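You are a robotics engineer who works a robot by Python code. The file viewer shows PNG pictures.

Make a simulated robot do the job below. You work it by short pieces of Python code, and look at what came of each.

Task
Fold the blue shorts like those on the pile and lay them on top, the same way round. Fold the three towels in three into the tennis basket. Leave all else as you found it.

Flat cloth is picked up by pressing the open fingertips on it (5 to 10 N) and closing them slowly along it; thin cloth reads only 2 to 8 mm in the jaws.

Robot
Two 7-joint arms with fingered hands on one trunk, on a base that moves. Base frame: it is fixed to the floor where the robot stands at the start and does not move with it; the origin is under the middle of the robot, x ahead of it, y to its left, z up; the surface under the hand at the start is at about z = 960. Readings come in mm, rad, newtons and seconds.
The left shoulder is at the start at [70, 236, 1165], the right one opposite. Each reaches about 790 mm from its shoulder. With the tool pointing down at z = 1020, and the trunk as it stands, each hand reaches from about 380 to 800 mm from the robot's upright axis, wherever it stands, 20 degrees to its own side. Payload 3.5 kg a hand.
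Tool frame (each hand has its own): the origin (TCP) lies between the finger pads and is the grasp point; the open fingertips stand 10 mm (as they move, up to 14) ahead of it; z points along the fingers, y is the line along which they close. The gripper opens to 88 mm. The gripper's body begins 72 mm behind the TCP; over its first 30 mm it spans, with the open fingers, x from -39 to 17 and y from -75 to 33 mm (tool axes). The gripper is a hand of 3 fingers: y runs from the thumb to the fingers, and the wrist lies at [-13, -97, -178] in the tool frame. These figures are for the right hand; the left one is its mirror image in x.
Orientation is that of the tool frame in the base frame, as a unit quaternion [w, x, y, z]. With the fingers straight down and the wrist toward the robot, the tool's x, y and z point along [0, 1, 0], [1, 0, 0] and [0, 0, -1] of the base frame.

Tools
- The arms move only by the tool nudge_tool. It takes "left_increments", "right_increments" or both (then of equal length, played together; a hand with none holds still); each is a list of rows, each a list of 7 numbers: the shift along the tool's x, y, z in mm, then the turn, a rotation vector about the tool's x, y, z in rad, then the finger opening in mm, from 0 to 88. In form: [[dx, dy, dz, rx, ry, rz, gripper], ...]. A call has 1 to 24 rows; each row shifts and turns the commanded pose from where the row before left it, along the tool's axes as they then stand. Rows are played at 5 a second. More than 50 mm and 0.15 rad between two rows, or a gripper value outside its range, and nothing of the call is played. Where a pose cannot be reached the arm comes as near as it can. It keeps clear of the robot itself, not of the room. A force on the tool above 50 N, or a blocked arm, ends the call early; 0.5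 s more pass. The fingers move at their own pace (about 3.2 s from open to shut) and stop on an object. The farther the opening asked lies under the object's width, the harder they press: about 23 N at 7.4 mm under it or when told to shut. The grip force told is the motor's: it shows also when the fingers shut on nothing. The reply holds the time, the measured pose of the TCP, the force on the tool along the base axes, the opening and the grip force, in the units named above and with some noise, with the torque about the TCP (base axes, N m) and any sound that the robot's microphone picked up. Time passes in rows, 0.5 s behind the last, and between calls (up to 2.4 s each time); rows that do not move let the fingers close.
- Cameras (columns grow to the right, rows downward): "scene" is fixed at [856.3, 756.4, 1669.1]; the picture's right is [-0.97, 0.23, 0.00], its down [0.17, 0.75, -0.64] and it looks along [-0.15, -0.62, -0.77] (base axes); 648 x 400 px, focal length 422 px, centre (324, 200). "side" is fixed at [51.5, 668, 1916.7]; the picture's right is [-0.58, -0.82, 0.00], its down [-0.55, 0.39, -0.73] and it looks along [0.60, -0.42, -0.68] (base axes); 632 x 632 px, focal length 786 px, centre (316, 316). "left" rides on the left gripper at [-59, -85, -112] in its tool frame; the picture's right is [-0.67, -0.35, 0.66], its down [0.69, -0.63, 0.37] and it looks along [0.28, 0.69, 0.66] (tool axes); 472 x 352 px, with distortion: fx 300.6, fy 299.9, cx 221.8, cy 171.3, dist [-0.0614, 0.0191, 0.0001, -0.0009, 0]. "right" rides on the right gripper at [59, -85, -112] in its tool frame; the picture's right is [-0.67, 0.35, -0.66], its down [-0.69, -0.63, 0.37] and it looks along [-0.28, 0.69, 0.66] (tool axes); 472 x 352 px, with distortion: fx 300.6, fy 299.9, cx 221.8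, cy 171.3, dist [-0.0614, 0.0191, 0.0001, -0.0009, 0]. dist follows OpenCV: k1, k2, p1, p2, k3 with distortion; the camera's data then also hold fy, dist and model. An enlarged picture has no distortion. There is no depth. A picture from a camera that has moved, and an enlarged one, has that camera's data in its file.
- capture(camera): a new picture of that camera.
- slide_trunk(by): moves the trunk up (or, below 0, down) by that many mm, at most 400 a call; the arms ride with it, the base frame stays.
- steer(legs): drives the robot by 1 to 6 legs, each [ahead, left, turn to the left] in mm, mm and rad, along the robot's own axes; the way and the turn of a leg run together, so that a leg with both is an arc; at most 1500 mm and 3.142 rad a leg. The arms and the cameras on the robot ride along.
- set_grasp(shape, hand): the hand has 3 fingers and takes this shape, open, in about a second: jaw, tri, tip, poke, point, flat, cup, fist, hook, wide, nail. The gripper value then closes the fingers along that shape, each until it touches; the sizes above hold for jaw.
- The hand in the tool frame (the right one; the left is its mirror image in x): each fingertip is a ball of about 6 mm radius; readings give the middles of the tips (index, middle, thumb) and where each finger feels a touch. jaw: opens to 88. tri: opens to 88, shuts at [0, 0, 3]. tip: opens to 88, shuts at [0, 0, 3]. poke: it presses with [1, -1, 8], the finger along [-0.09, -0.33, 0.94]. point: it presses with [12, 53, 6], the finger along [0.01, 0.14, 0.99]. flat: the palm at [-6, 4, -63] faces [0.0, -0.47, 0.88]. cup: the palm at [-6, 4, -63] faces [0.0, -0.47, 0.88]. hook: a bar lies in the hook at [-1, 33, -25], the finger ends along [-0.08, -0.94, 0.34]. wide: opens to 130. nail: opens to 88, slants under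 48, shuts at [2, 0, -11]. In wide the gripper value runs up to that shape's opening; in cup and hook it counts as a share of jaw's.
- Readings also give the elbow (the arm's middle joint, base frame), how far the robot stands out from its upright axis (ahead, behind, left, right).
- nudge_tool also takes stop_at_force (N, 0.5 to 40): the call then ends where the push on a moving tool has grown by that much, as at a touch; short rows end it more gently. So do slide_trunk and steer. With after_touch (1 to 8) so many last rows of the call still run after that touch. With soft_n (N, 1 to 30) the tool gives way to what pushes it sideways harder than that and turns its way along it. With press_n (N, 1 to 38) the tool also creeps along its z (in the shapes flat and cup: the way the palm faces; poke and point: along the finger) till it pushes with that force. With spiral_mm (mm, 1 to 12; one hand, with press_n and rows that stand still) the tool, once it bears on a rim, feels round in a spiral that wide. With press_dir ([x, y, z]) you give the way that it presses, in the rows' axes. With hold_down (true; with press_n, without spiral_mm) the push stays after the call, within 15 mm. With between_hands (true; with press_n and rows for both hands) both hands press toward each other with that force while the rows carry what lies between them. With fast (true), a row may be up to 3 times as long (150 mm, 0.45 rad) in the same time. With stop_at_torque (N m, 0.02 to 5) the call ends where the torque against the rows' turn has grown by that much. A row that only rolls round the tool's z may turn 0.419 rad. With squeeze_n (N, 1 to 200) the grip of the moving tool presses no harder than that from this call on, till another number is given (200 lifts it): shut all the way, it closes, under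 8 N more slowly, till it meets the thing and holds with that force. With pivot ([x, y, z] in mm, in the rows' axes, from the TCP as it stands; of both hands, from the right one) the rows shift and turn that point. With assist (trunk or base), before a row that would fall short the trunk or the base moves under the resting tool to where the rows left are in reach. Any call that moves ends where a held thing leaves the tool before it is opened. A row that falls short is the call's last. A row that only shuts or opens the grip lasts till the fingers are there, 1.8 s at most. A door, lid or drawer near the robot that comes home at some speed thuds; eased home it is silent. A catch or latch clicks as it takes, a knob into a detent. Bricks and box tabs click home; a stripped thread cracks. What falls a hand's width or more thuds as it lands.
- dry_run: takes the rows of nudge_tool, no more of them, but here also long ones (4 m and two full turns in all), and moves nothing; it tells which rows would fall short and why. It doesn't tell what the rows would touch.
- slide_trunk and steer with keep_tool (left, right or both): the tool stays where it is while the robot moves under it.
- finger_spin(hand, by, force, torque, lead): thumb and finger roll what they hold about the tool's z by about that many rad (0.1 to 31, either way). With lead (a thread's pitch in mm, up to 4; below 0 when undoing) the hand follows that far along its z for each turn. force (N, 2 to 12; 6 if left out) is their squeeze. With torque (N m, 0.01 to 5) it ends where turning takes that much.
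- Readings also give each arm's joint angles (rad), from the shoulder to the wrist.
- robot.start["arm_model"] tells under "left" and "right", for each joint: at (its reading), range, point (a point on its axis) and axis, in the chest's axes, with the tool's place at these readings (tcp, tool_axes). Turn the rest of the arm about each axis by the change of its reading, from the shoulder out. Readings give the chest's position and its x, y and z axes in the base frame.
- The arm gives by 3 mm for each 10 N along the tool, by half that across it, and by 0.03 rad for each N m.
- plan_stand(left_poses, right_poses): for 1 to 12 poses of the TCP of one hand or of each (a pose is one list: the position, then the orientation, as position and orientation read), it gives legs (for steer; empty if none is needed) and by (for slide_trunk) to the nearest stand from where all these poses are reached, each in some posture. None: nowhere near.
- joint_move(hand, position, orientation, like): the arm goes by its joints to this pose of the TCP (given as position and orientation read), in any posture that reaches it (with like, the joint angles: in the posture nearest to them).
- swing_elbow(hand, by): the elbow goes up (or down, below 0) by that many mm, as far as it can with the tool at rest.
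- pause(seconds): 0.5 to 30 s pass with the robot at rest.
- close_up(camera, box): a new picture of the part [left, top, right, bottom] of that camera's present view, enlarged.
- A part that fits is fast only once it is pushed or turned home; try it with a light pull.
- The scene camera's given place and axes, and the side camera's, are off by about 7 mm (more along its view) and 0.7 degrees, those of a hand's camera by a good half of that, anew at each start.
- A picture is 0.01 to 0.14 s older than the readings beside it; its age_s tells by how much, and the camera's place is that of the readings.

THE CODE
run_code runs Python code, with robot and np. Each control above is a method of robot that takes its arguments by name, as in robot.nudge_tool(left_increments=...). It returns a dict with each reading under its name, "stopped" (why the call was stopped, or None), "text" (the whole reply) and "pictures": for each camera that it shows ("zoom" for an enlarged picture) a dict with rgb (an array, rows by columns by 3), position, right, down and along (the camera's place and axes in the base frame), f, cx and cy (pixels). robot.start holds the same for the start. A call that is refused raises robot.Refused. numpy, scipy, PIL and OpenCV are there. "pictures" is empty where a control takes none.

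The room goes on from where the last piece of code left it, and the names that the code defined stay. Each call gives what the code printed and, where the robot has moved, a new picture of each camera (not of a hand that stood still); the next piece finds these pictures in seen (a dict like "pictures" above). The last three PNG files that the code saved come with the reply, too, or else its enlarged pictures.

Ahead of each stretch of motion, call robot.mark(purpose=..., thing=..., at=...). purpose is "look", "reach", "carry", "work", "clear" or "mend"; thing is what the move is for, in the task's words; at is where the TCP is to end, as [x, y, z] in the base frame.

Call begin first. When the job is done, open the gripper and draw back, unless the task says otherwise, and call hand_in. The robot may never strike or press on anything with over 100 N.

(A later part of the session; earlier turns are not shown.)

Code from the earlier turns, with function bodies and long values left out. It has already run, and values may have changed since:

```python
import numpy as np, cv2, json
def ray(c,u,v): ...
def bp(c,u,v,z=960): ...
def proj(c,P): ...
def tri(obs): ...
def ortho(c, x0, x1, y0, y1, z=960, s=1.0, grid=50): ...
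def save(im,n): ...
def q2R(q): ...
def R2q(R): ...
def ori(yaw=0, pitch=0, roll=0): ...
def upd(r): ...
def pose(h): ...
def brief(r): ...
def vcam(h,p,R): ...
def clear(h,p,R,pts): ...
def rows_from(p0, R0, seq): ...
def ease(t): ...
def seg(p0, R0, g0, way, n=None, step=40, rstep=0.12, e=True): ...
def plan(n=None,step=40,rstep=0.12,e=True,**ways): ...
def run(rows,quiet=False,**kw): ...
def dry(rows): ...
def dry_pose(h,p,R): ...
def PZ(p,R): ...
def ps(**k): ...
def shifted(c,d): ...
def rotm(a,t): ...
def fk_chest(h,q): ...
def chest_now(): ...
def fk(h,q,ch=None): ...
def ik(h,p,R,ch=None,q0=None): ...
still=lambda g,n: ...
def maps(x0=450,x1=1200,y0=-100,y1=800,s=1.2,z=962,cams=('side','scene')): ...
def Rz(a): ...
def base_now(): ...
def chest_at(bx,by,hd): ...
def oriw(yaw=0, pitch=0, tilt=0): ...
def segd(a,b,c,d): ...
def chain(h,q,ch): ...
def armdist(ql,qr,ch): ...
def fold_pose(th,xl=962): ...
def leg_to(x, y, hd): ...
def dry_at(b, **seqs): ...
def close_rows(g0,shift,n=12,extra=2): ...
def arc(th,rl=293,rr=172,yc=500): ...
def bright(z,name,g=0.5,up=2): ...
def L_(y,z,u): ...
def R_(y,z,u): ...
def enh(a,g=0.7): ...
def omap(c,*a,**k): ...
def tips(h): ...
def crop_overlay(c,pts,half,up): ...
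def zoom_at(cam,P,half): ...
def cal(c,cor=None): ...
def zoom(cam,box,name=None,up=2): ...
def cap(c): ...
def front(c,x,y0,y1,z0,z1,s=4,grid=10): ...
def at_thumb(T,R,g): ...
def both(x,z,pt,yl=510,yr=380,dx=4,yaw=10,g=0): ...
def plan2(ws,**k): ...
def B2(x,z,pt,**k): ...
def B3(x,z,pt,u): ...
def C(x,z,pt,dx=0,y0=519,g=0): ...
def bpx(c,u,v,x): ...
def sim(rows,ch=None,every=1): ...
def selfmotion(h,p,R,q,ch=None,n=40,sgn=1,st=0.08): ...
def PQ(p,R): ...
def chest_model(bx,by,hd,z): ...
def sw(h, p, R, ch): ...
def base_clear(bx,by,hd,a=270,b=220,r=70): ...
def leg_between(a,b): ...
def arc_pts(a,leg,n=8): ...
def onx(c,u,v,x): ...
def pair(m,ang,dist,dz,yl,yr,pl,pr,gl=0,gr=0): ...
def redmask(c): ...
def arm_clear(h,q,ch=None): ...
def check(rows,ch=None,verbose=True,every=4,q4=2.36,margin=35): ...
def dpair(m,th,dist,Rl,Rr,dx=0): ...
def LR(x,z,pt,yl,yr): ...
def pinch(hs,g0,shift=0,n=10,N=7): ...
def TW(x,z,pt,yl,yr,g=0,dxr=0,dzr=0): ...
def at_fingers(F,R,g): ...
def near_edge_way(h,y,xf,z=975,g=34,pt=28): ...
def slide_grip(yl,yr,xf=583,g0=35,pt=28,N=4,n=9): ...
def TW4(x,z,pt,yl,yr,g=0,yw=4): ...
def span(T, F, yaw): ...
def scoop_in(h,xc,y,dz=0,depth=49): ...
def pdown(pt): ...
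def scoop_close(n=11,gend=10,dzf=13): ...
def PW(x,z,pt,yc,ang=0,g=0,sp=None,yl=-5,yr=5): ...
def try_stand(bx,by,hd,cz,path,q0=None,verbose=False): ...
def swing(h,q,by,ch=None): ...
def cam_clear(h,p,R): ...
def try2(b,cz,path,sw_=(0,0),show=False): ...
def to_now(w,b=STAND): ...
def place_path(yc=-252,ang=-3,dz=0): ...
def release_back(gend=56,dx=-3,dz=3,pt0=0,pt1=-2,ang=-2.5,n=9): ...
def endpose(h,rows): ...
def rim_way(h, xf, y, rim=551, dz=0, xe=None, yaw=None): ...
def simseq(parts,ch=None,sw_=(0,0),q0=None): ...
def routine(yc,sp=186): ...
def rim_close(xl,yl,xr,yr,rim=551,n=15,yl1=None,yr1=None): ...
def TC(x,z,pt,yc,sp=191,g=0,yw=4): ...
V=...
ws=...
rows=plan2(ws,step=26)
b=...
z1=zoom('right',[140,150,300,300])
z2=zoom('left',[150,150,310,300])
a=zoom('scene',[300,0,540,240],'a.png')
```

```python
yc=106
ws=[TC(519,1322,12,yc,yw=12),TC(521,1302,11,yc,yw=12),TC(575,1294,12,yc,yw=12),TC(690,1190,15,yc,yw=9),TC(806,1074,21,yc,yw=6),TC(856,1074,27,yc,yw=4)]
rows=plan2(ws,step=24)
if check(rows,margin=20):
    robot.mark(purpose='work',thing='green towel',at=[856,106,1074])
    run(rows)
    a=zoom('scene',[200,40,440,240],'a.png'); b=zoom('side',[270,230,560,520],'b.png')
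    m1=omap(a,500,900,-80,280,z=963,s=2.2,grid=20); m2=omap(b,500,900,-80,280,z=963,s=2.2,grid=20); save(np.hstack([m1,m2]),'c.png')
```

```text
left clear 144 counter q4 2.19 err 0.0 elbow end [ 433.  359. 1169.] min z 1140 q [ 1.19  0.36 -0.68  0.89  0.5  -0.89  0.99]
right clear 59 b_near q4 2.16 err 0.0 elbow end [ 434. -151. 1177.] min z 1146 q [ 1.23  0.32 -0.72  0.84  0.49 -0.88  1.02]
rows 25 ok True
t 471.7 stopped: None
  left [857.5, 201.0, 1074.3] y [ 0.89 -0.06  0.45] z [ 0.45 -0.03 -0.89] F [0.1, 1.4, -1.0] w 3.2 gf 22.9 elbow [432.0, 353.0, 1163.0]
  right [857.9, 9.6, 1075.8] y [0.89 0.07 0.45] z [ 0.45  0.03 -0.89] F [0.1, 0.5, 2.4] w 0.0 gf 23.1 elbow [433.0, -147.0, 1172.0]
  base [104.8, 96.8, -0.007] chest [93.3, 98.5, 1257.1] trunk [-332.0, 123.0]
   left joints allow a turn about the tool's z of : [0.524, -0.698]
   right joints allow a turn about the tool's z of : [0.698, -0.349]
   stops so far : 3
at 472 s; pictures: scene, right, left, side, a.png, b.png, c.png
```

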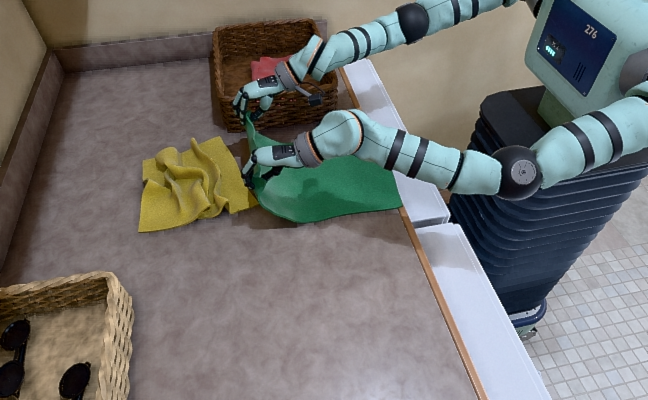

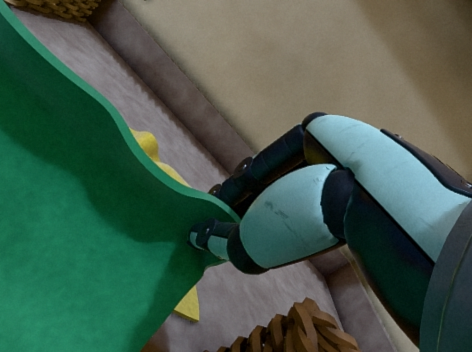

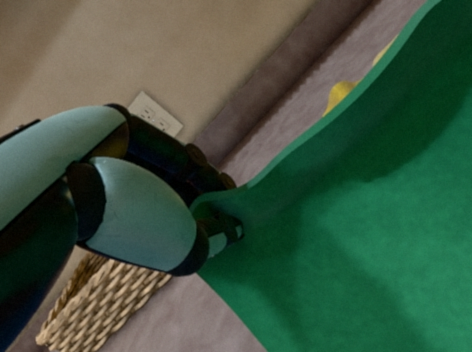

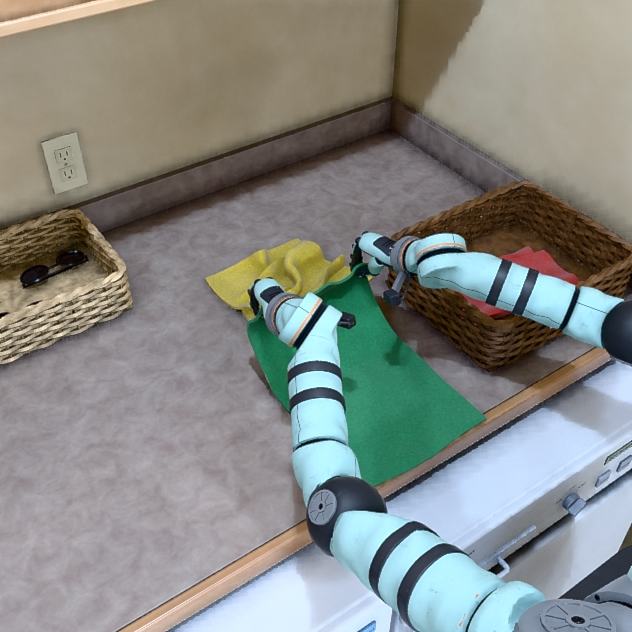

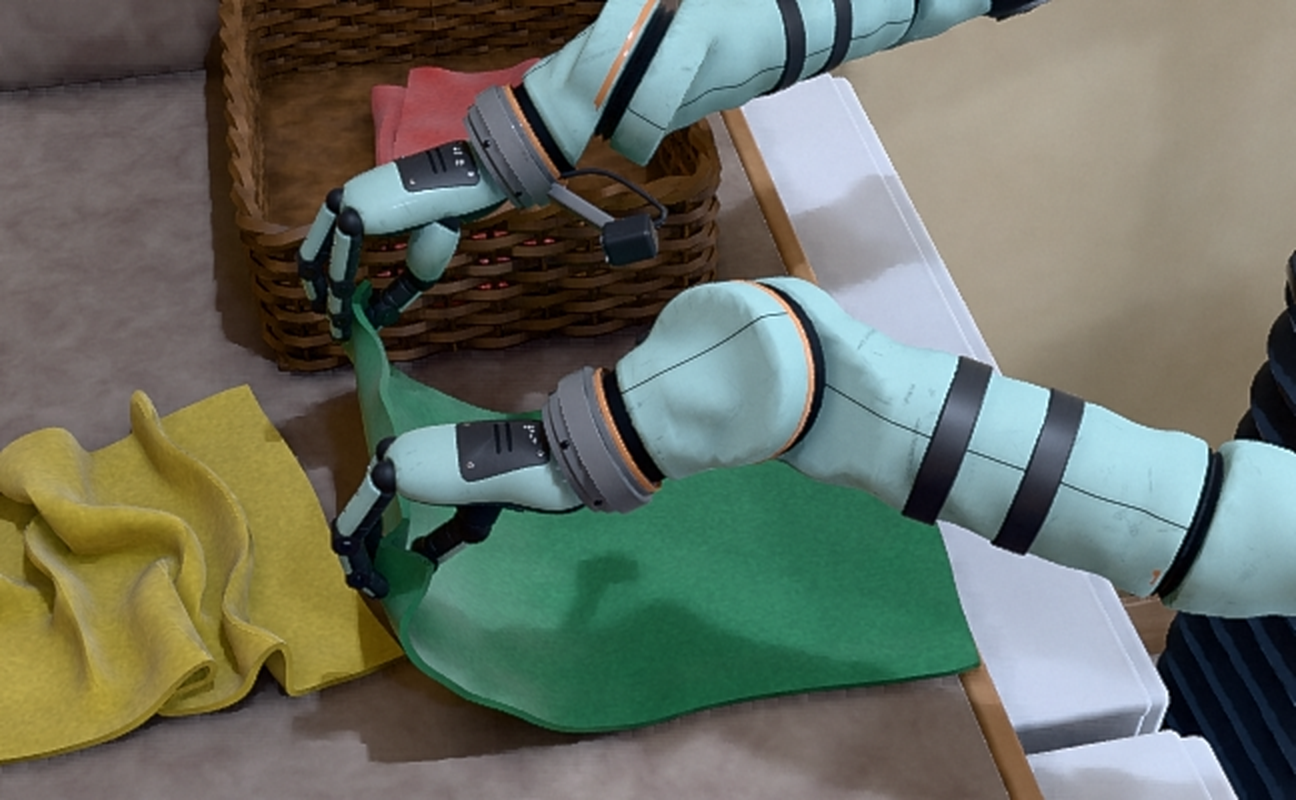

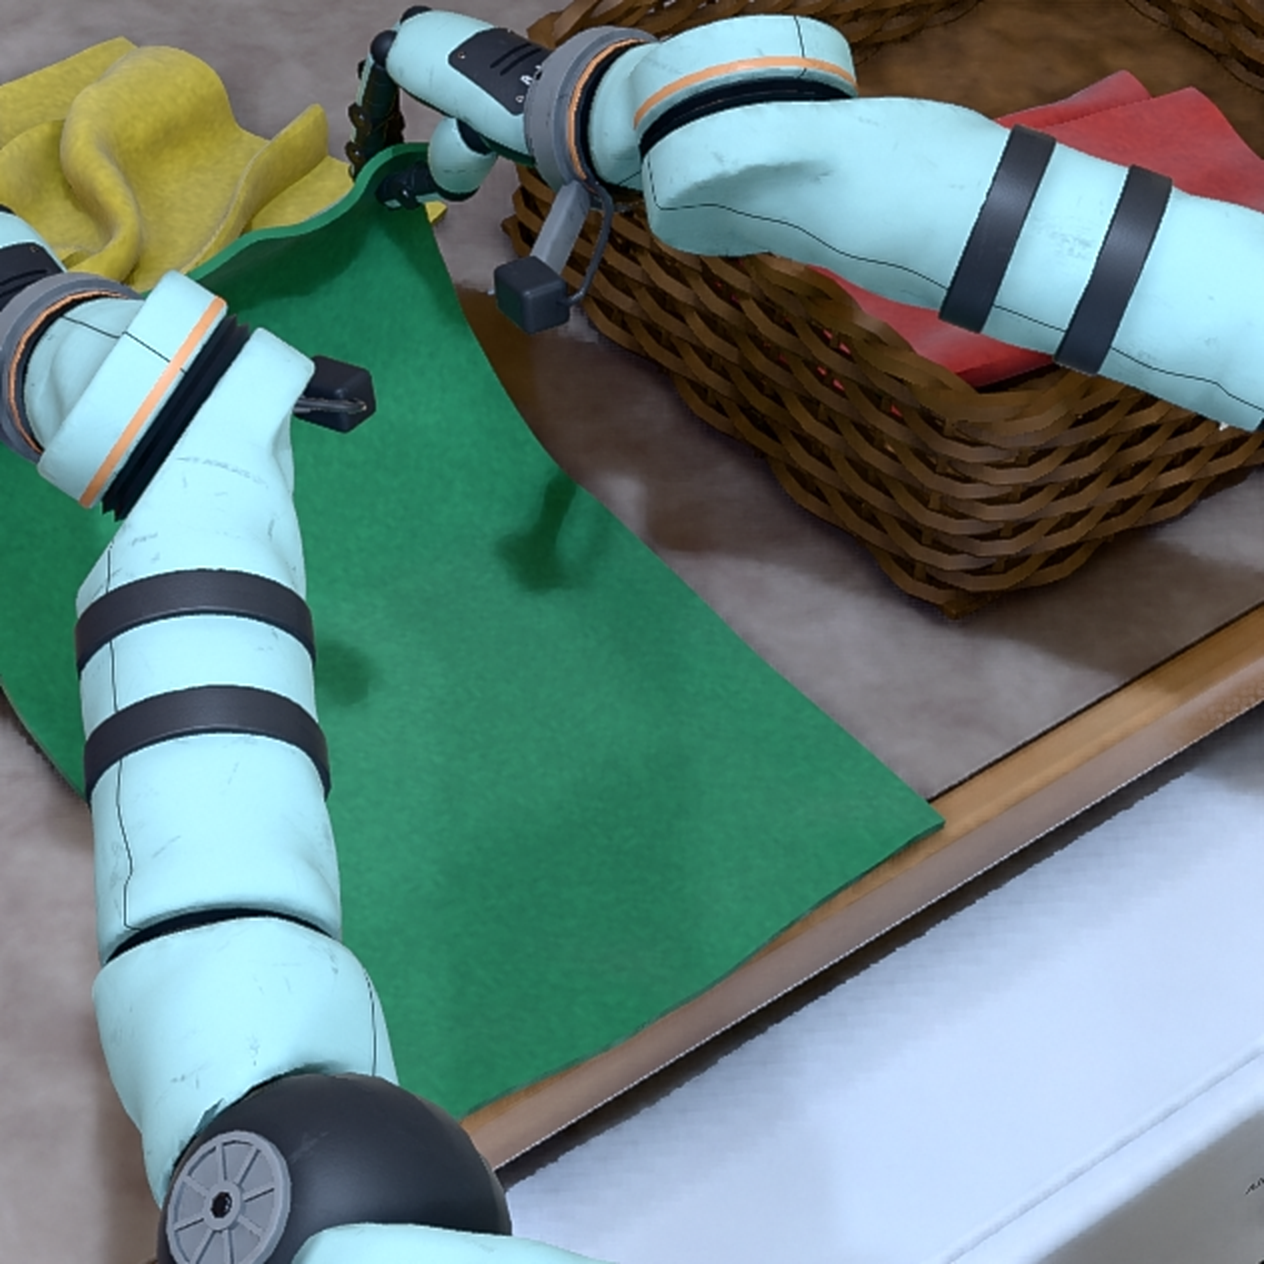

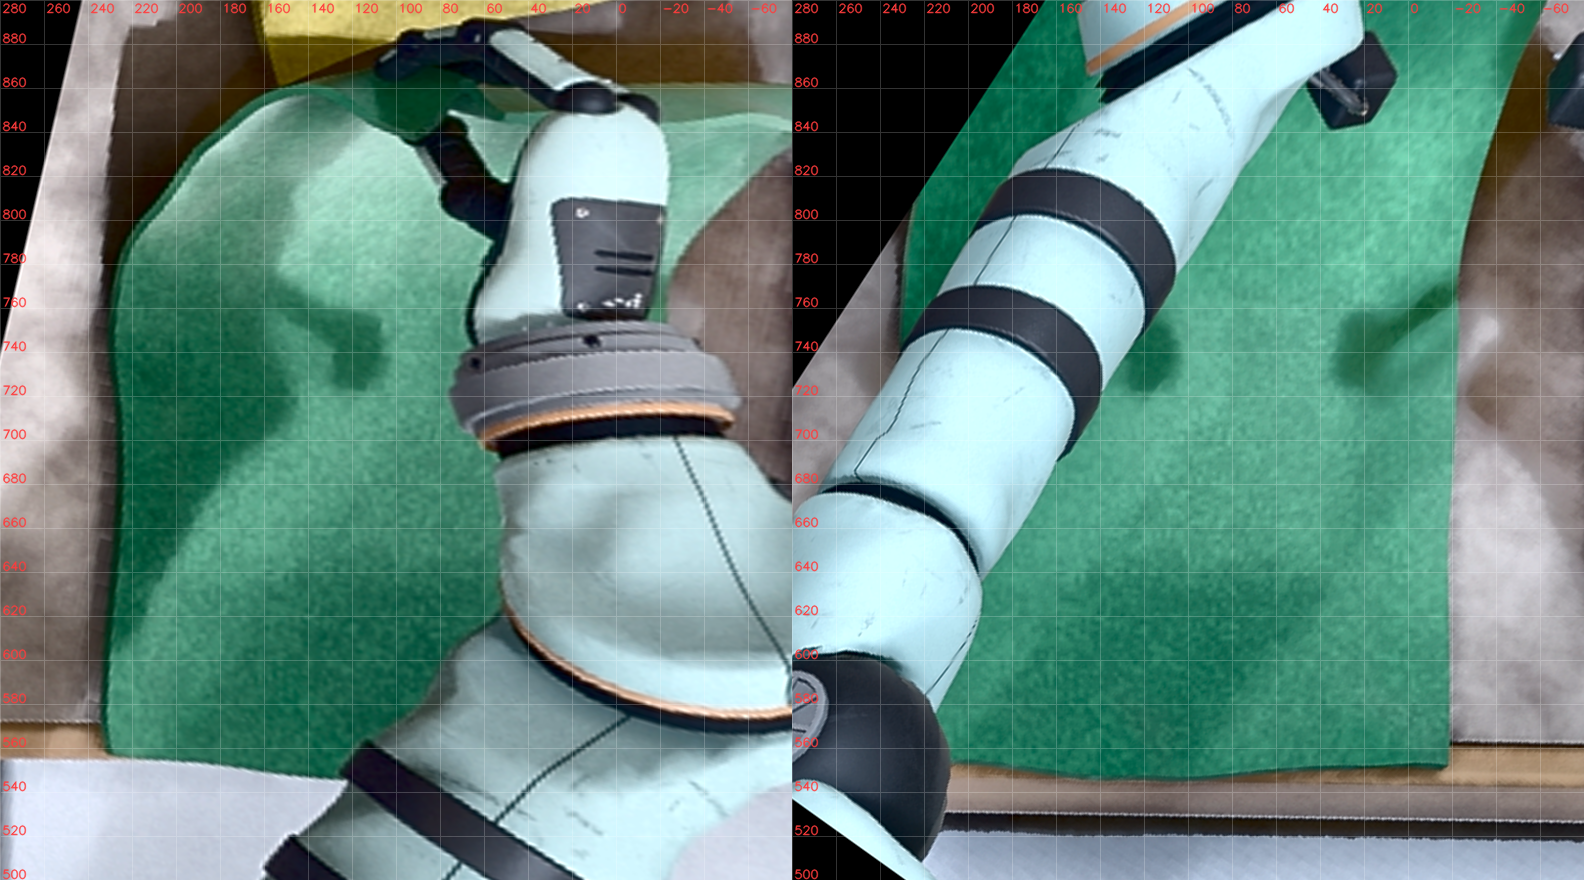

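```python
ws=[TC(815,1062,31,yc),TC(768,1040,35,yc),TC(733,1010,37,yc),TC(715,985,37,yc)]
rows=plan2(ws,step=18)
if check(rows,margin=20):
    robot.mark(purpose='work',thing='green towel',at=[715,106,985])
    run(rows)
    a=zoom('scene',[230,80,430,240],'a.png'); b=zoom('side',[270,270,530,530],'b.png')
    m1=omap(a,520,860,-60,270,z=966,s=2.6,grid=20); m2=omap(b,520,860,-60,270,z=966,s=2.6,grid=20); save(np.hstack([m1,m2]),'c.png')
```

```text
left clear 44 counter q4 1.64 err 0.0 elbow end [ 319.  417. 1027.] min z 1027 q [ 0.59  0.39 -0.62  1.64 -0.04 -1.04  1.27]
right clear 34 b_near q4 1.61 err 0.0 elbow end [ 327. -216. 1033.] min z 1033 q [ 0.63  0.38 -0.68  1.61 -0.05 -1.07  1.33]
rows 13 ok True
t 475.4 stopped: None
  left [714.4, 202.0, 985.2] y [ 0.8  -0.05  0.6 ] z [ 0.6  -0.04 -0.8 ] F [-1.2, 0.6, 0.9] w 3.2 gf 23.1 elbow [319.0, 417.0, 1027.0]
  right [715.1, 10.7, 986.5] y [0.8  0.05 0.6 ] z [ 0.6   0.04 -0.8 ] F [-0.6, -0.8, 2.7] w 0.0 gf 23.1 elbow [328.0, -216.0, 1035.0]
  base [104.8, 96.8, -0.007] chest [91.6, 98.5, 1256.6] trunk [-332.0, 123.0]
   left joints allow a turn about the tool's z of : [5.585, -1.047]
   right joints allow a turn about the tool's z of : [1.047, -5.76]
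   stops so far : 3
at 475 s; pictures: scene, right, left, side, a.png, b.png, c.png
```

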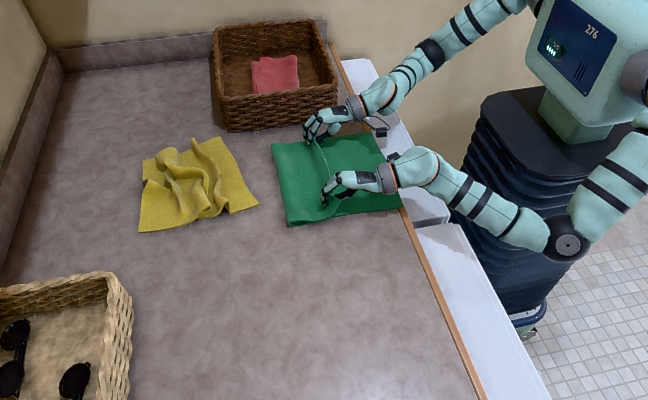

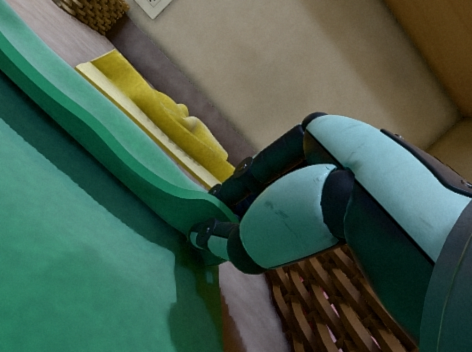

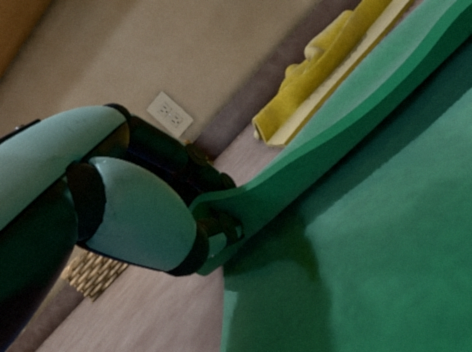

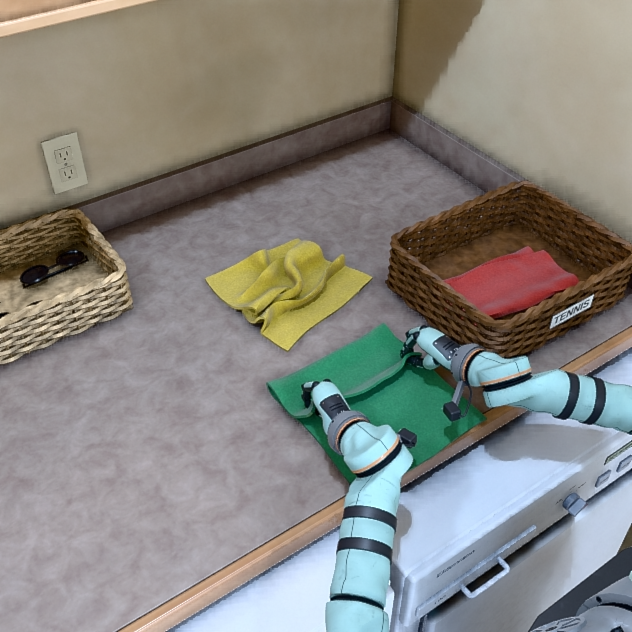

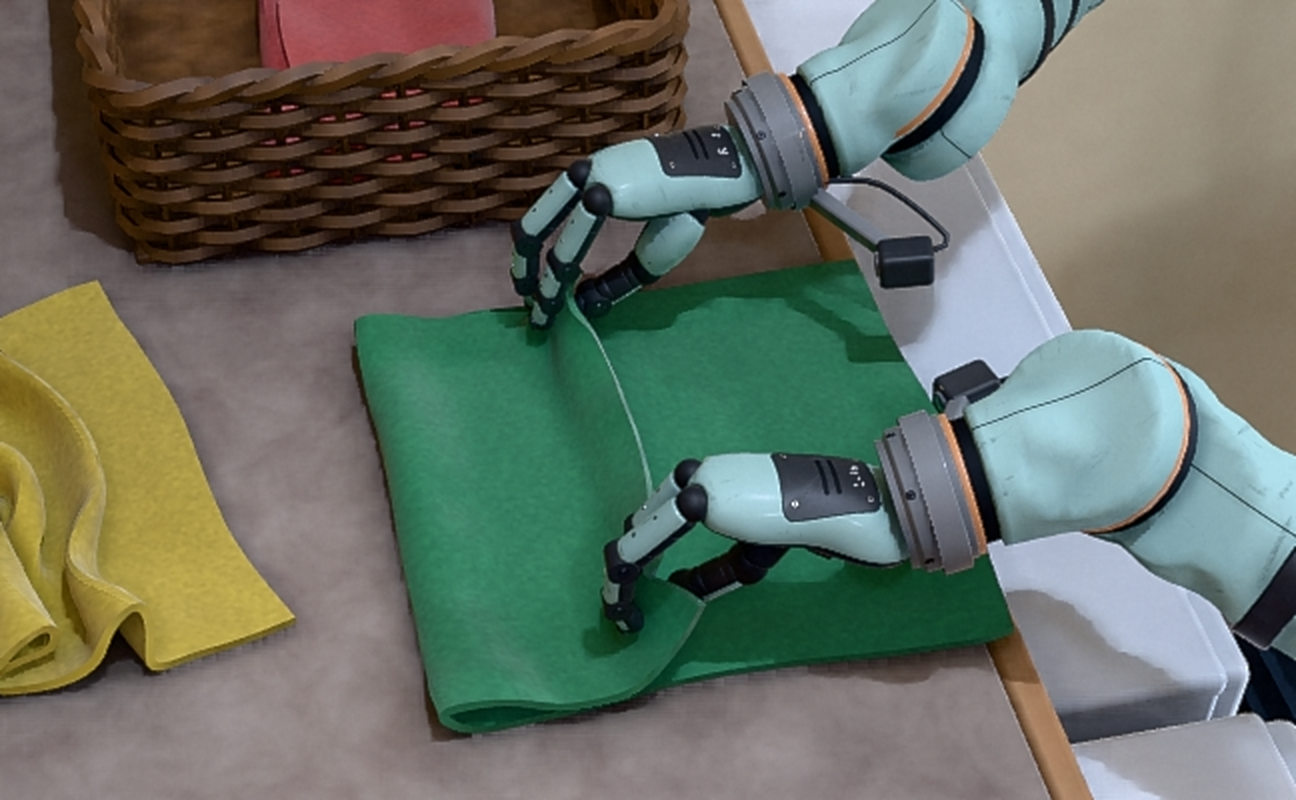

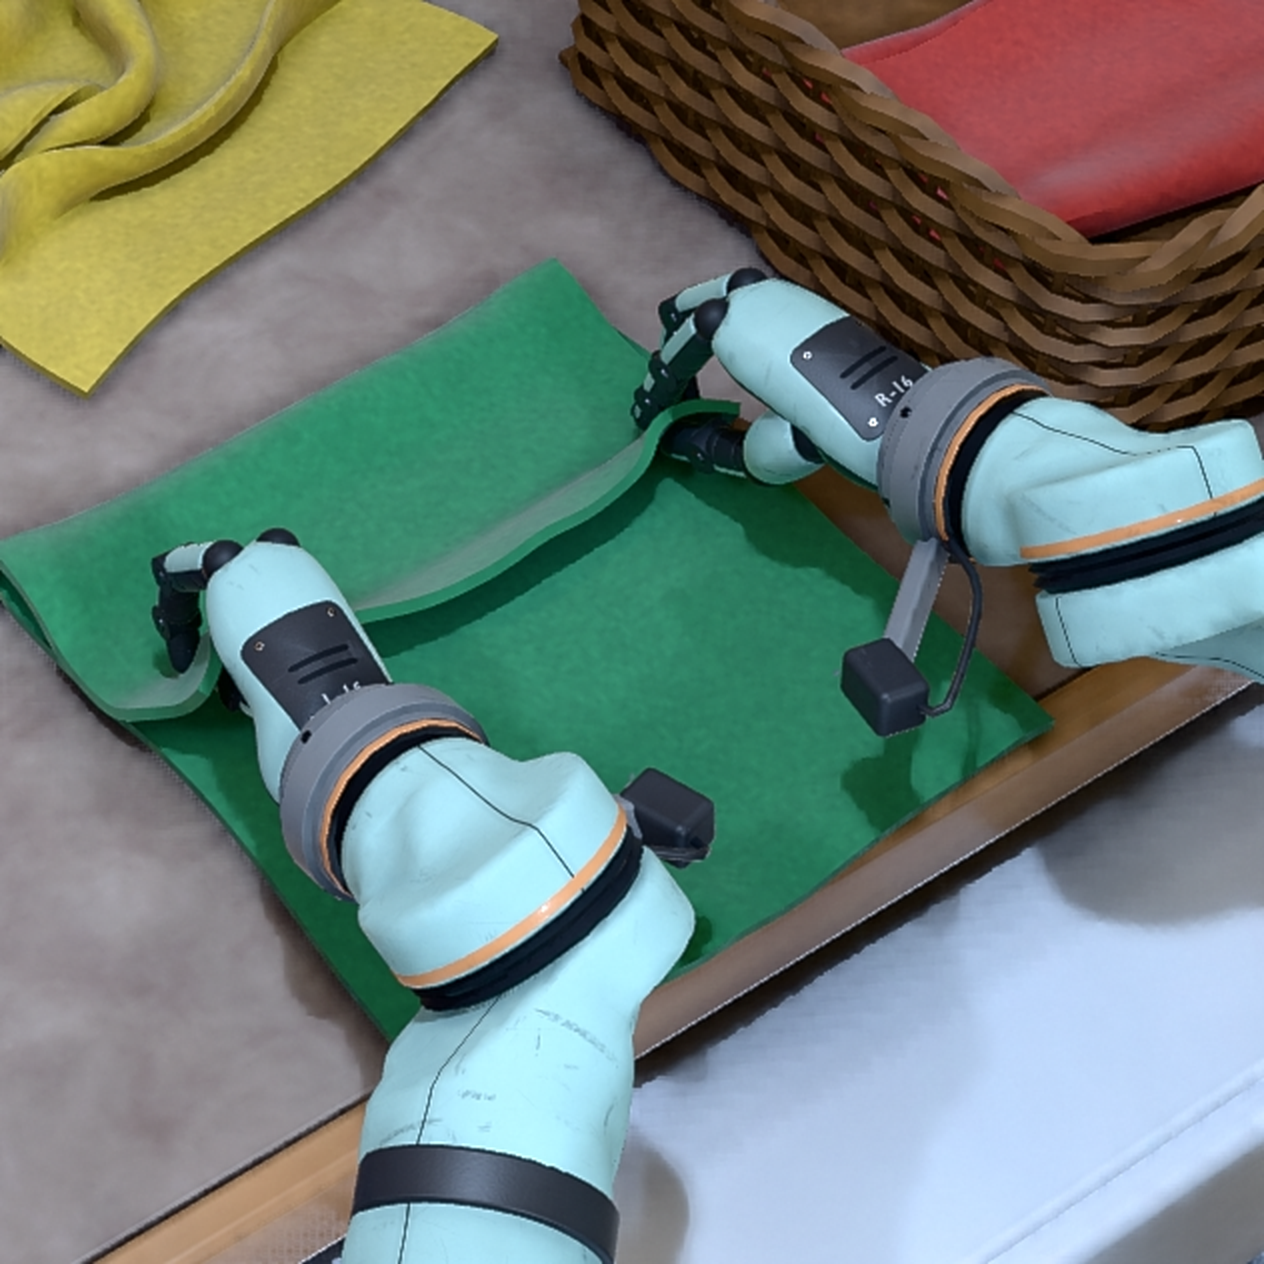

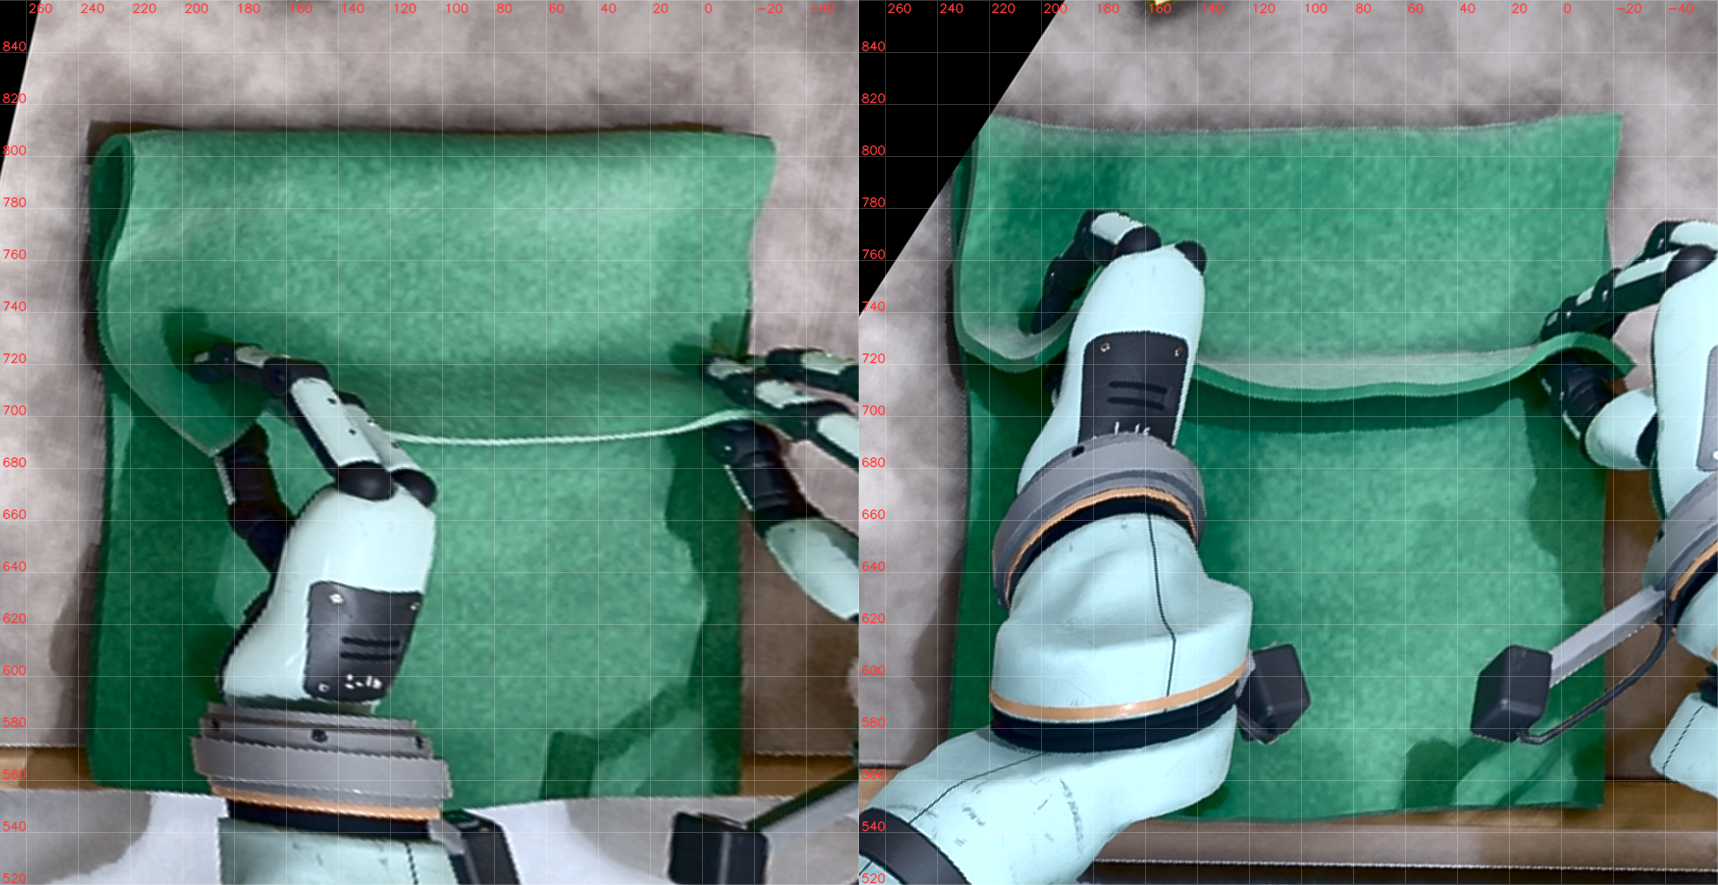

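```python
def to_rim(h,y0,y1,xf=584,x0=716):
    yw=-4 if h=='left' else 4; o=0 if h=='left' else 1.2
    F=lambda x,y,z,pt,g: at_fingers([x,y,z+o],ori(yw,pt),g)
    return [F(x0,y0,983,26,8),F(x0-2,y0,981,12,28)],[F(x0-46,y0+(y1-y0)*.3,981,11,32),F(xf+10,y1,985,12,43),F(xf,y1,980,20,43),rim_way(h,xf,y1,dz=0.3)]
l1,l2=to_rim('left',201,207,585); r1,r2=to_rim('right',11,9,584)
rows=plan(left=l1,right=r1,n=7,e=False)
if check(rows,margin=20):
    robot.mark(purpose='clear',thing='green towel',at=[694,106,980])
    run(rows,quiet=True)
    rows=plan(left=l2,right=r2,step=14)
    if check(rows,margin=20):
        robot.mark(purpose='reach',thing='green towel',at=[560,108,960])
        run(rows)
        print(tips('left').round(1).tolist(),tips('right').round(1).tolist())
    a=zoom('scene',[230,80,430,240],'a.png'); b=zoom('side',[260,270,530,540])
    m1=omap(a,520,860,-60,270,z=966,s=2.6,grid=20); m2=omap(b,520,860,-60,270,z=966,s=2.6,grid=20); save(np.hstack([m1,m2]),'b.png')
    c=cap('right'); d=cap('left'); save(cv2.resize(np.hstack([enh(d['rgb']),enh(c['rgb'])]),None,fx=1.7,fy=1.7,interpolation=cv2.INTER_CUBIC),'c.png')
```

```text
left clear 47 counter q4 1.64 err 0.0 elbow end [ 351.  401. 1051.] min z 1031 q [ 0.72  0.36 -0.52  1.6   0.6  -1.52  1.12]
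right clear 39 b_near q4 1.62 err 0.0 elbow end [ 358. -200. 1058.] min z 1038 q [ 0.76  0.35 -0.58  1.57  0.6  -1.52  1.17]
rows 7 ok True
left clear 59 counter q4 2.18 err 0.0 elbow end [236. 456. 998.] min z 997 q [ 0.3   0.49 -0.69  2.16  0.19 -1.51  1.34]
right clear 45 b_near q4 2.15 err 0.0 elbow end [ 251. -254. 1001.] min z 1001 q [ 0.37  0.47 -0.78  2.13  0.17 -1.55  1.42]
rows 15 ok True
t 480.8 stopped: None
  left [557.9, 209.1, 961.2] y [ 0.91 -0.06  0.42] z [ 0.42 -0.03 -0.91] F [0.9, 0.5, 1.5] w 42.3 gf 0.1 elbow [238.0, 457.0, 998.0]
  right [557.6, 7.0, 961.2] y [0.9  0.06 0.42] z [ 0.42  0.03 -0.91] F [-0.1, -1.5, 5.2] w 42.3 gf 0.1 elbow [249.0, -250.0, 999.0]
  base [104.8, 96.8, -0.007] chest [89.7, 98.5, 1256.4] trunk [-332.0, 123.0]
   left joints allow a turn about the tool's z of : [6.283, -0.873]
   right joints allow a turn about the tool's z of : [0.873, -1.571]
   stops so far : 3
[[583.0, 201.7, 969.8], [585.5, 216.1, 970.4], [533.7, 210.1, 947.1]] [[582.8, 13.5, 970.1], [585.3, -1.4, 970.1], [533.5, 5.5, 946.8]]
at 481 s; pictures: scene, right, left, side, a.png, b.png, c.png
```

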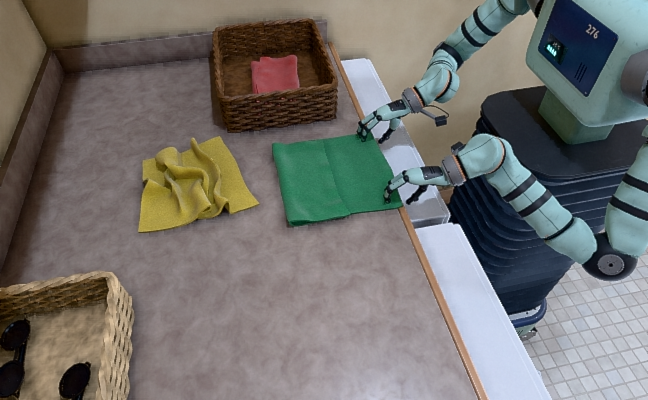

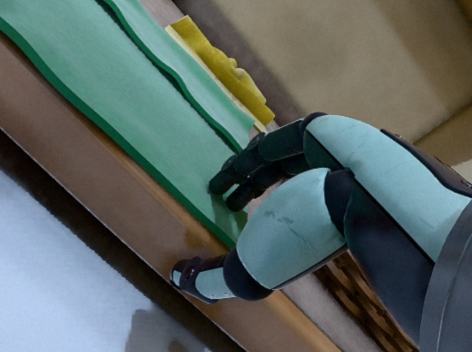

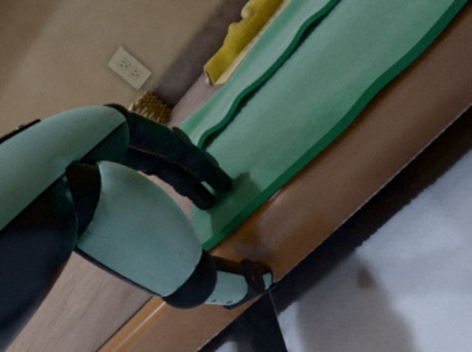

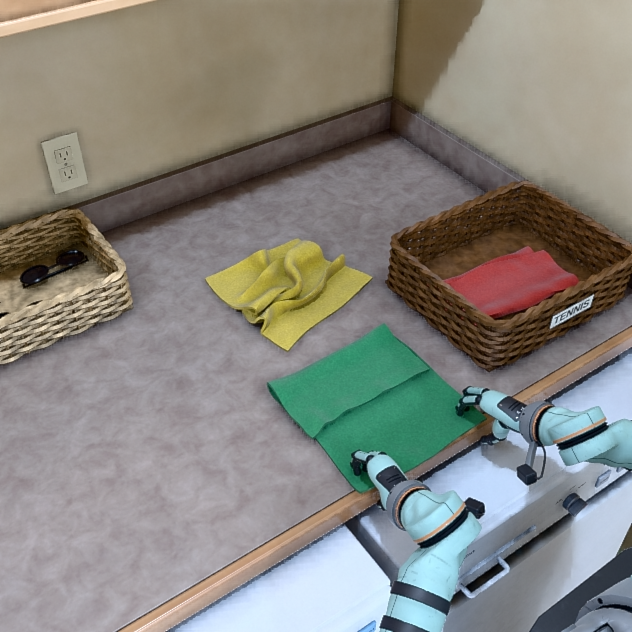

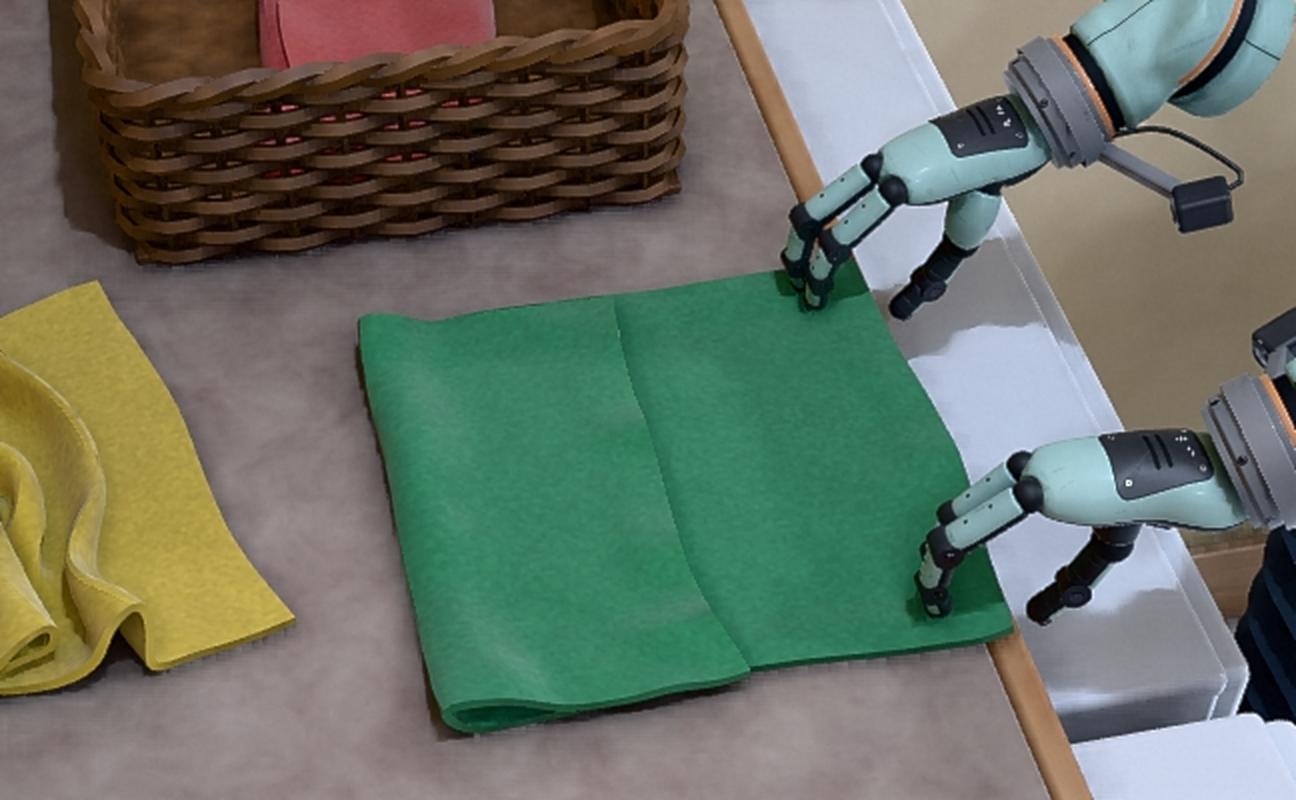

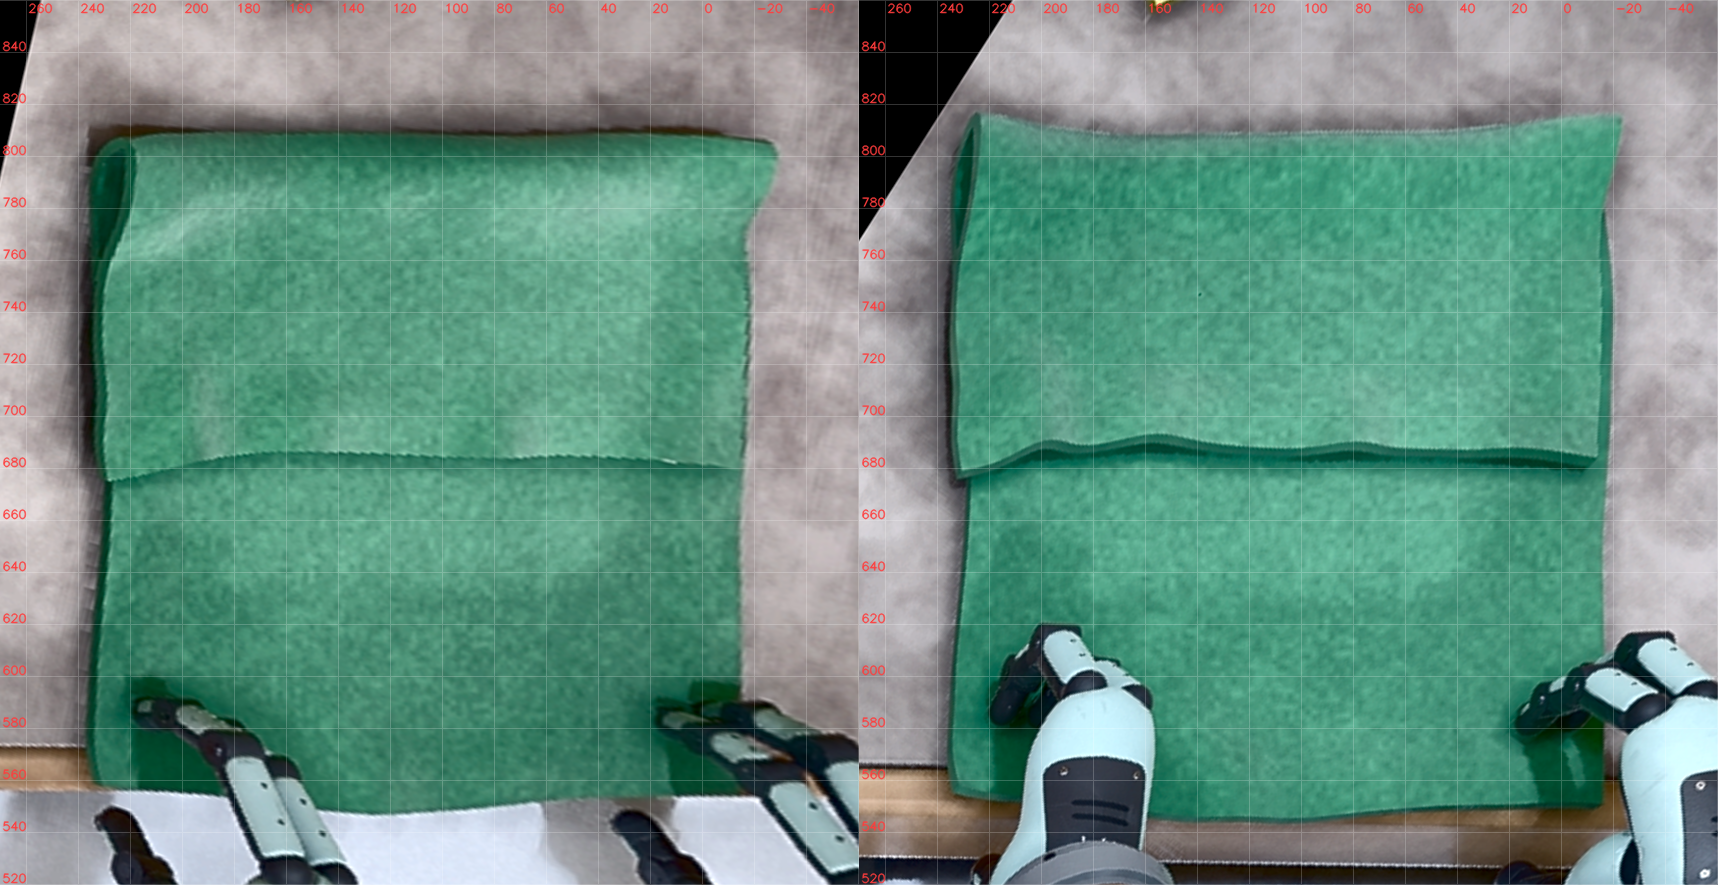

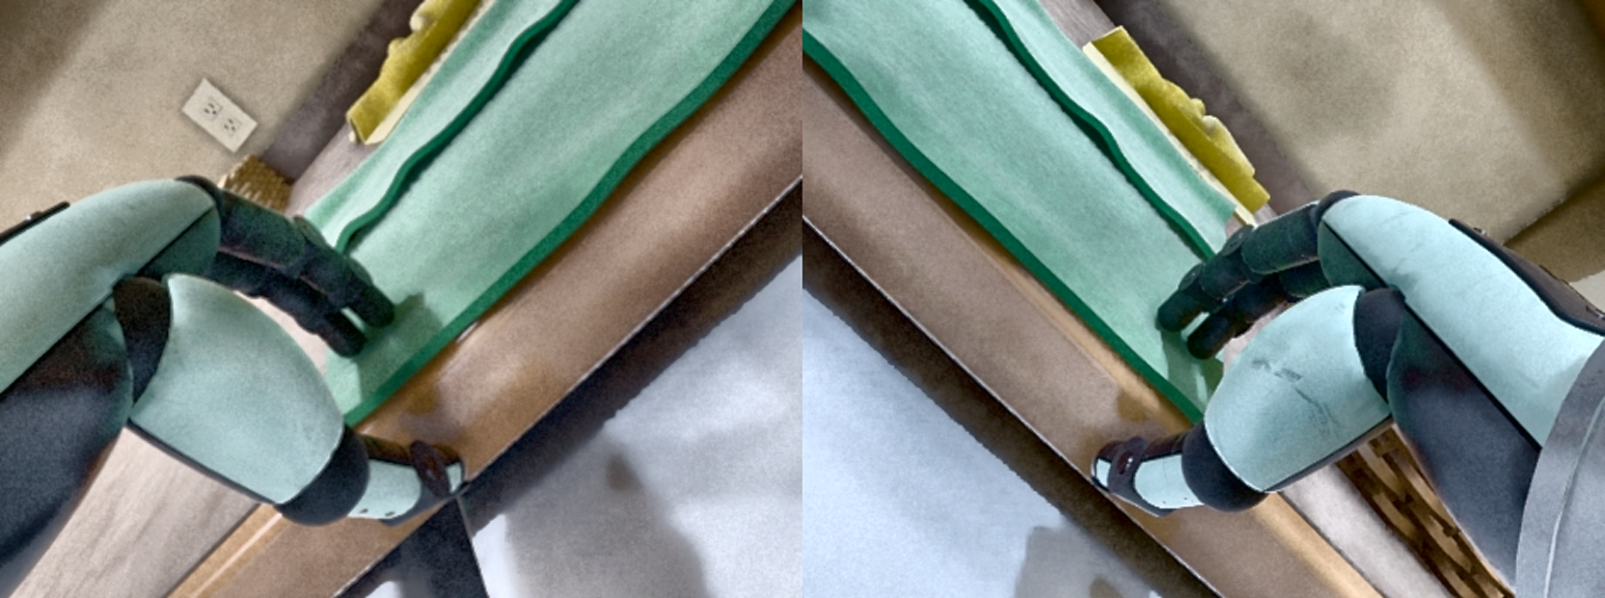

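```python
rows=rim_close(584.5,207.5,584,8,n=10)
if check(rows,margin=20):
    run(rows)
    print(tips('left').round(1).tolist(),tips('right').round(1).tolist())
    a=zoom('scene',[230,80,430,240],'a.png'); b=zoom('side',[260,270,530,540])
    m1=omap(a,500,820,-60,270,z=966,s=2.6,grid=20); m2=omap(b,500,820,-60,270,z=966,s=2.6,grid=20); save(np.hstack([m1,m2]),'b.png')
    c=cap('right'); d=cap('left'); save(cv2.resize(np.hstack([enh(d['rgb']),enh(c['rgb'])]),None,fx=1.7,fy=1.7,interpolation=cv2.INTER_CUBIC),'c.png')
```

```text
left clear 60 counter q4 2.20 err 0.0 elbow end [219. 463. 995.] min z 995 q [ 0.26  0.51 -0.74  2.2   0.03 -1.45  1.38]
right clear 60 counter q4 2.17 err 0.0 elbow end [ 234. -258.  996.] min z 996 q [ 0.32  0.48 -0.81  2.17  0.03 -1.51  1.44]
rows 12 ok True
t 484.0 stopped: None
  left [545.1, 206.4, 968.0] y [ 0.86 -0.06  0.5 ] z [ 0.5  -0.03 -0.87] F [0.2, -1.2, 4.9] w 5.1 gf 22.7 elbow [223.0, 464.0, 996.0]
  right [545.3, 7.5, 969.5] y [0.86 0.06 0.51] z [ 0.5   0.04 -0.86] F [1.0, 2.0, 8.8] w 3.7 gf 22.8 elbow [237.0, -259.0, 997.0]
  base [104.8, 96.8, -0.007] chest [89.1, 98.1, 1256.4] trunk [-332.0, 123.0]
   left_mean force : [0.09, -0.64, 4.44]
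   right_mean force : [1.42, 0.99, 8.87]
   left joints allow a turn about the tool's z of : [1.745, -0.873]
   right joints allow a turn about the tool's z of : [0.873, -1.92]
   stops so far : 3
[[552.5, 202.4, 969.1], [555.9, 215.6, 970.4], [542.7, 212.1, 967.4]] [[555.2, 14.4, 970.4], [555.8, 0.1, 972.2], [542.2, 9.2, 966.4]]
at 484 s; pictures: scene, right, left, side, a.png, b.png, c.png
```

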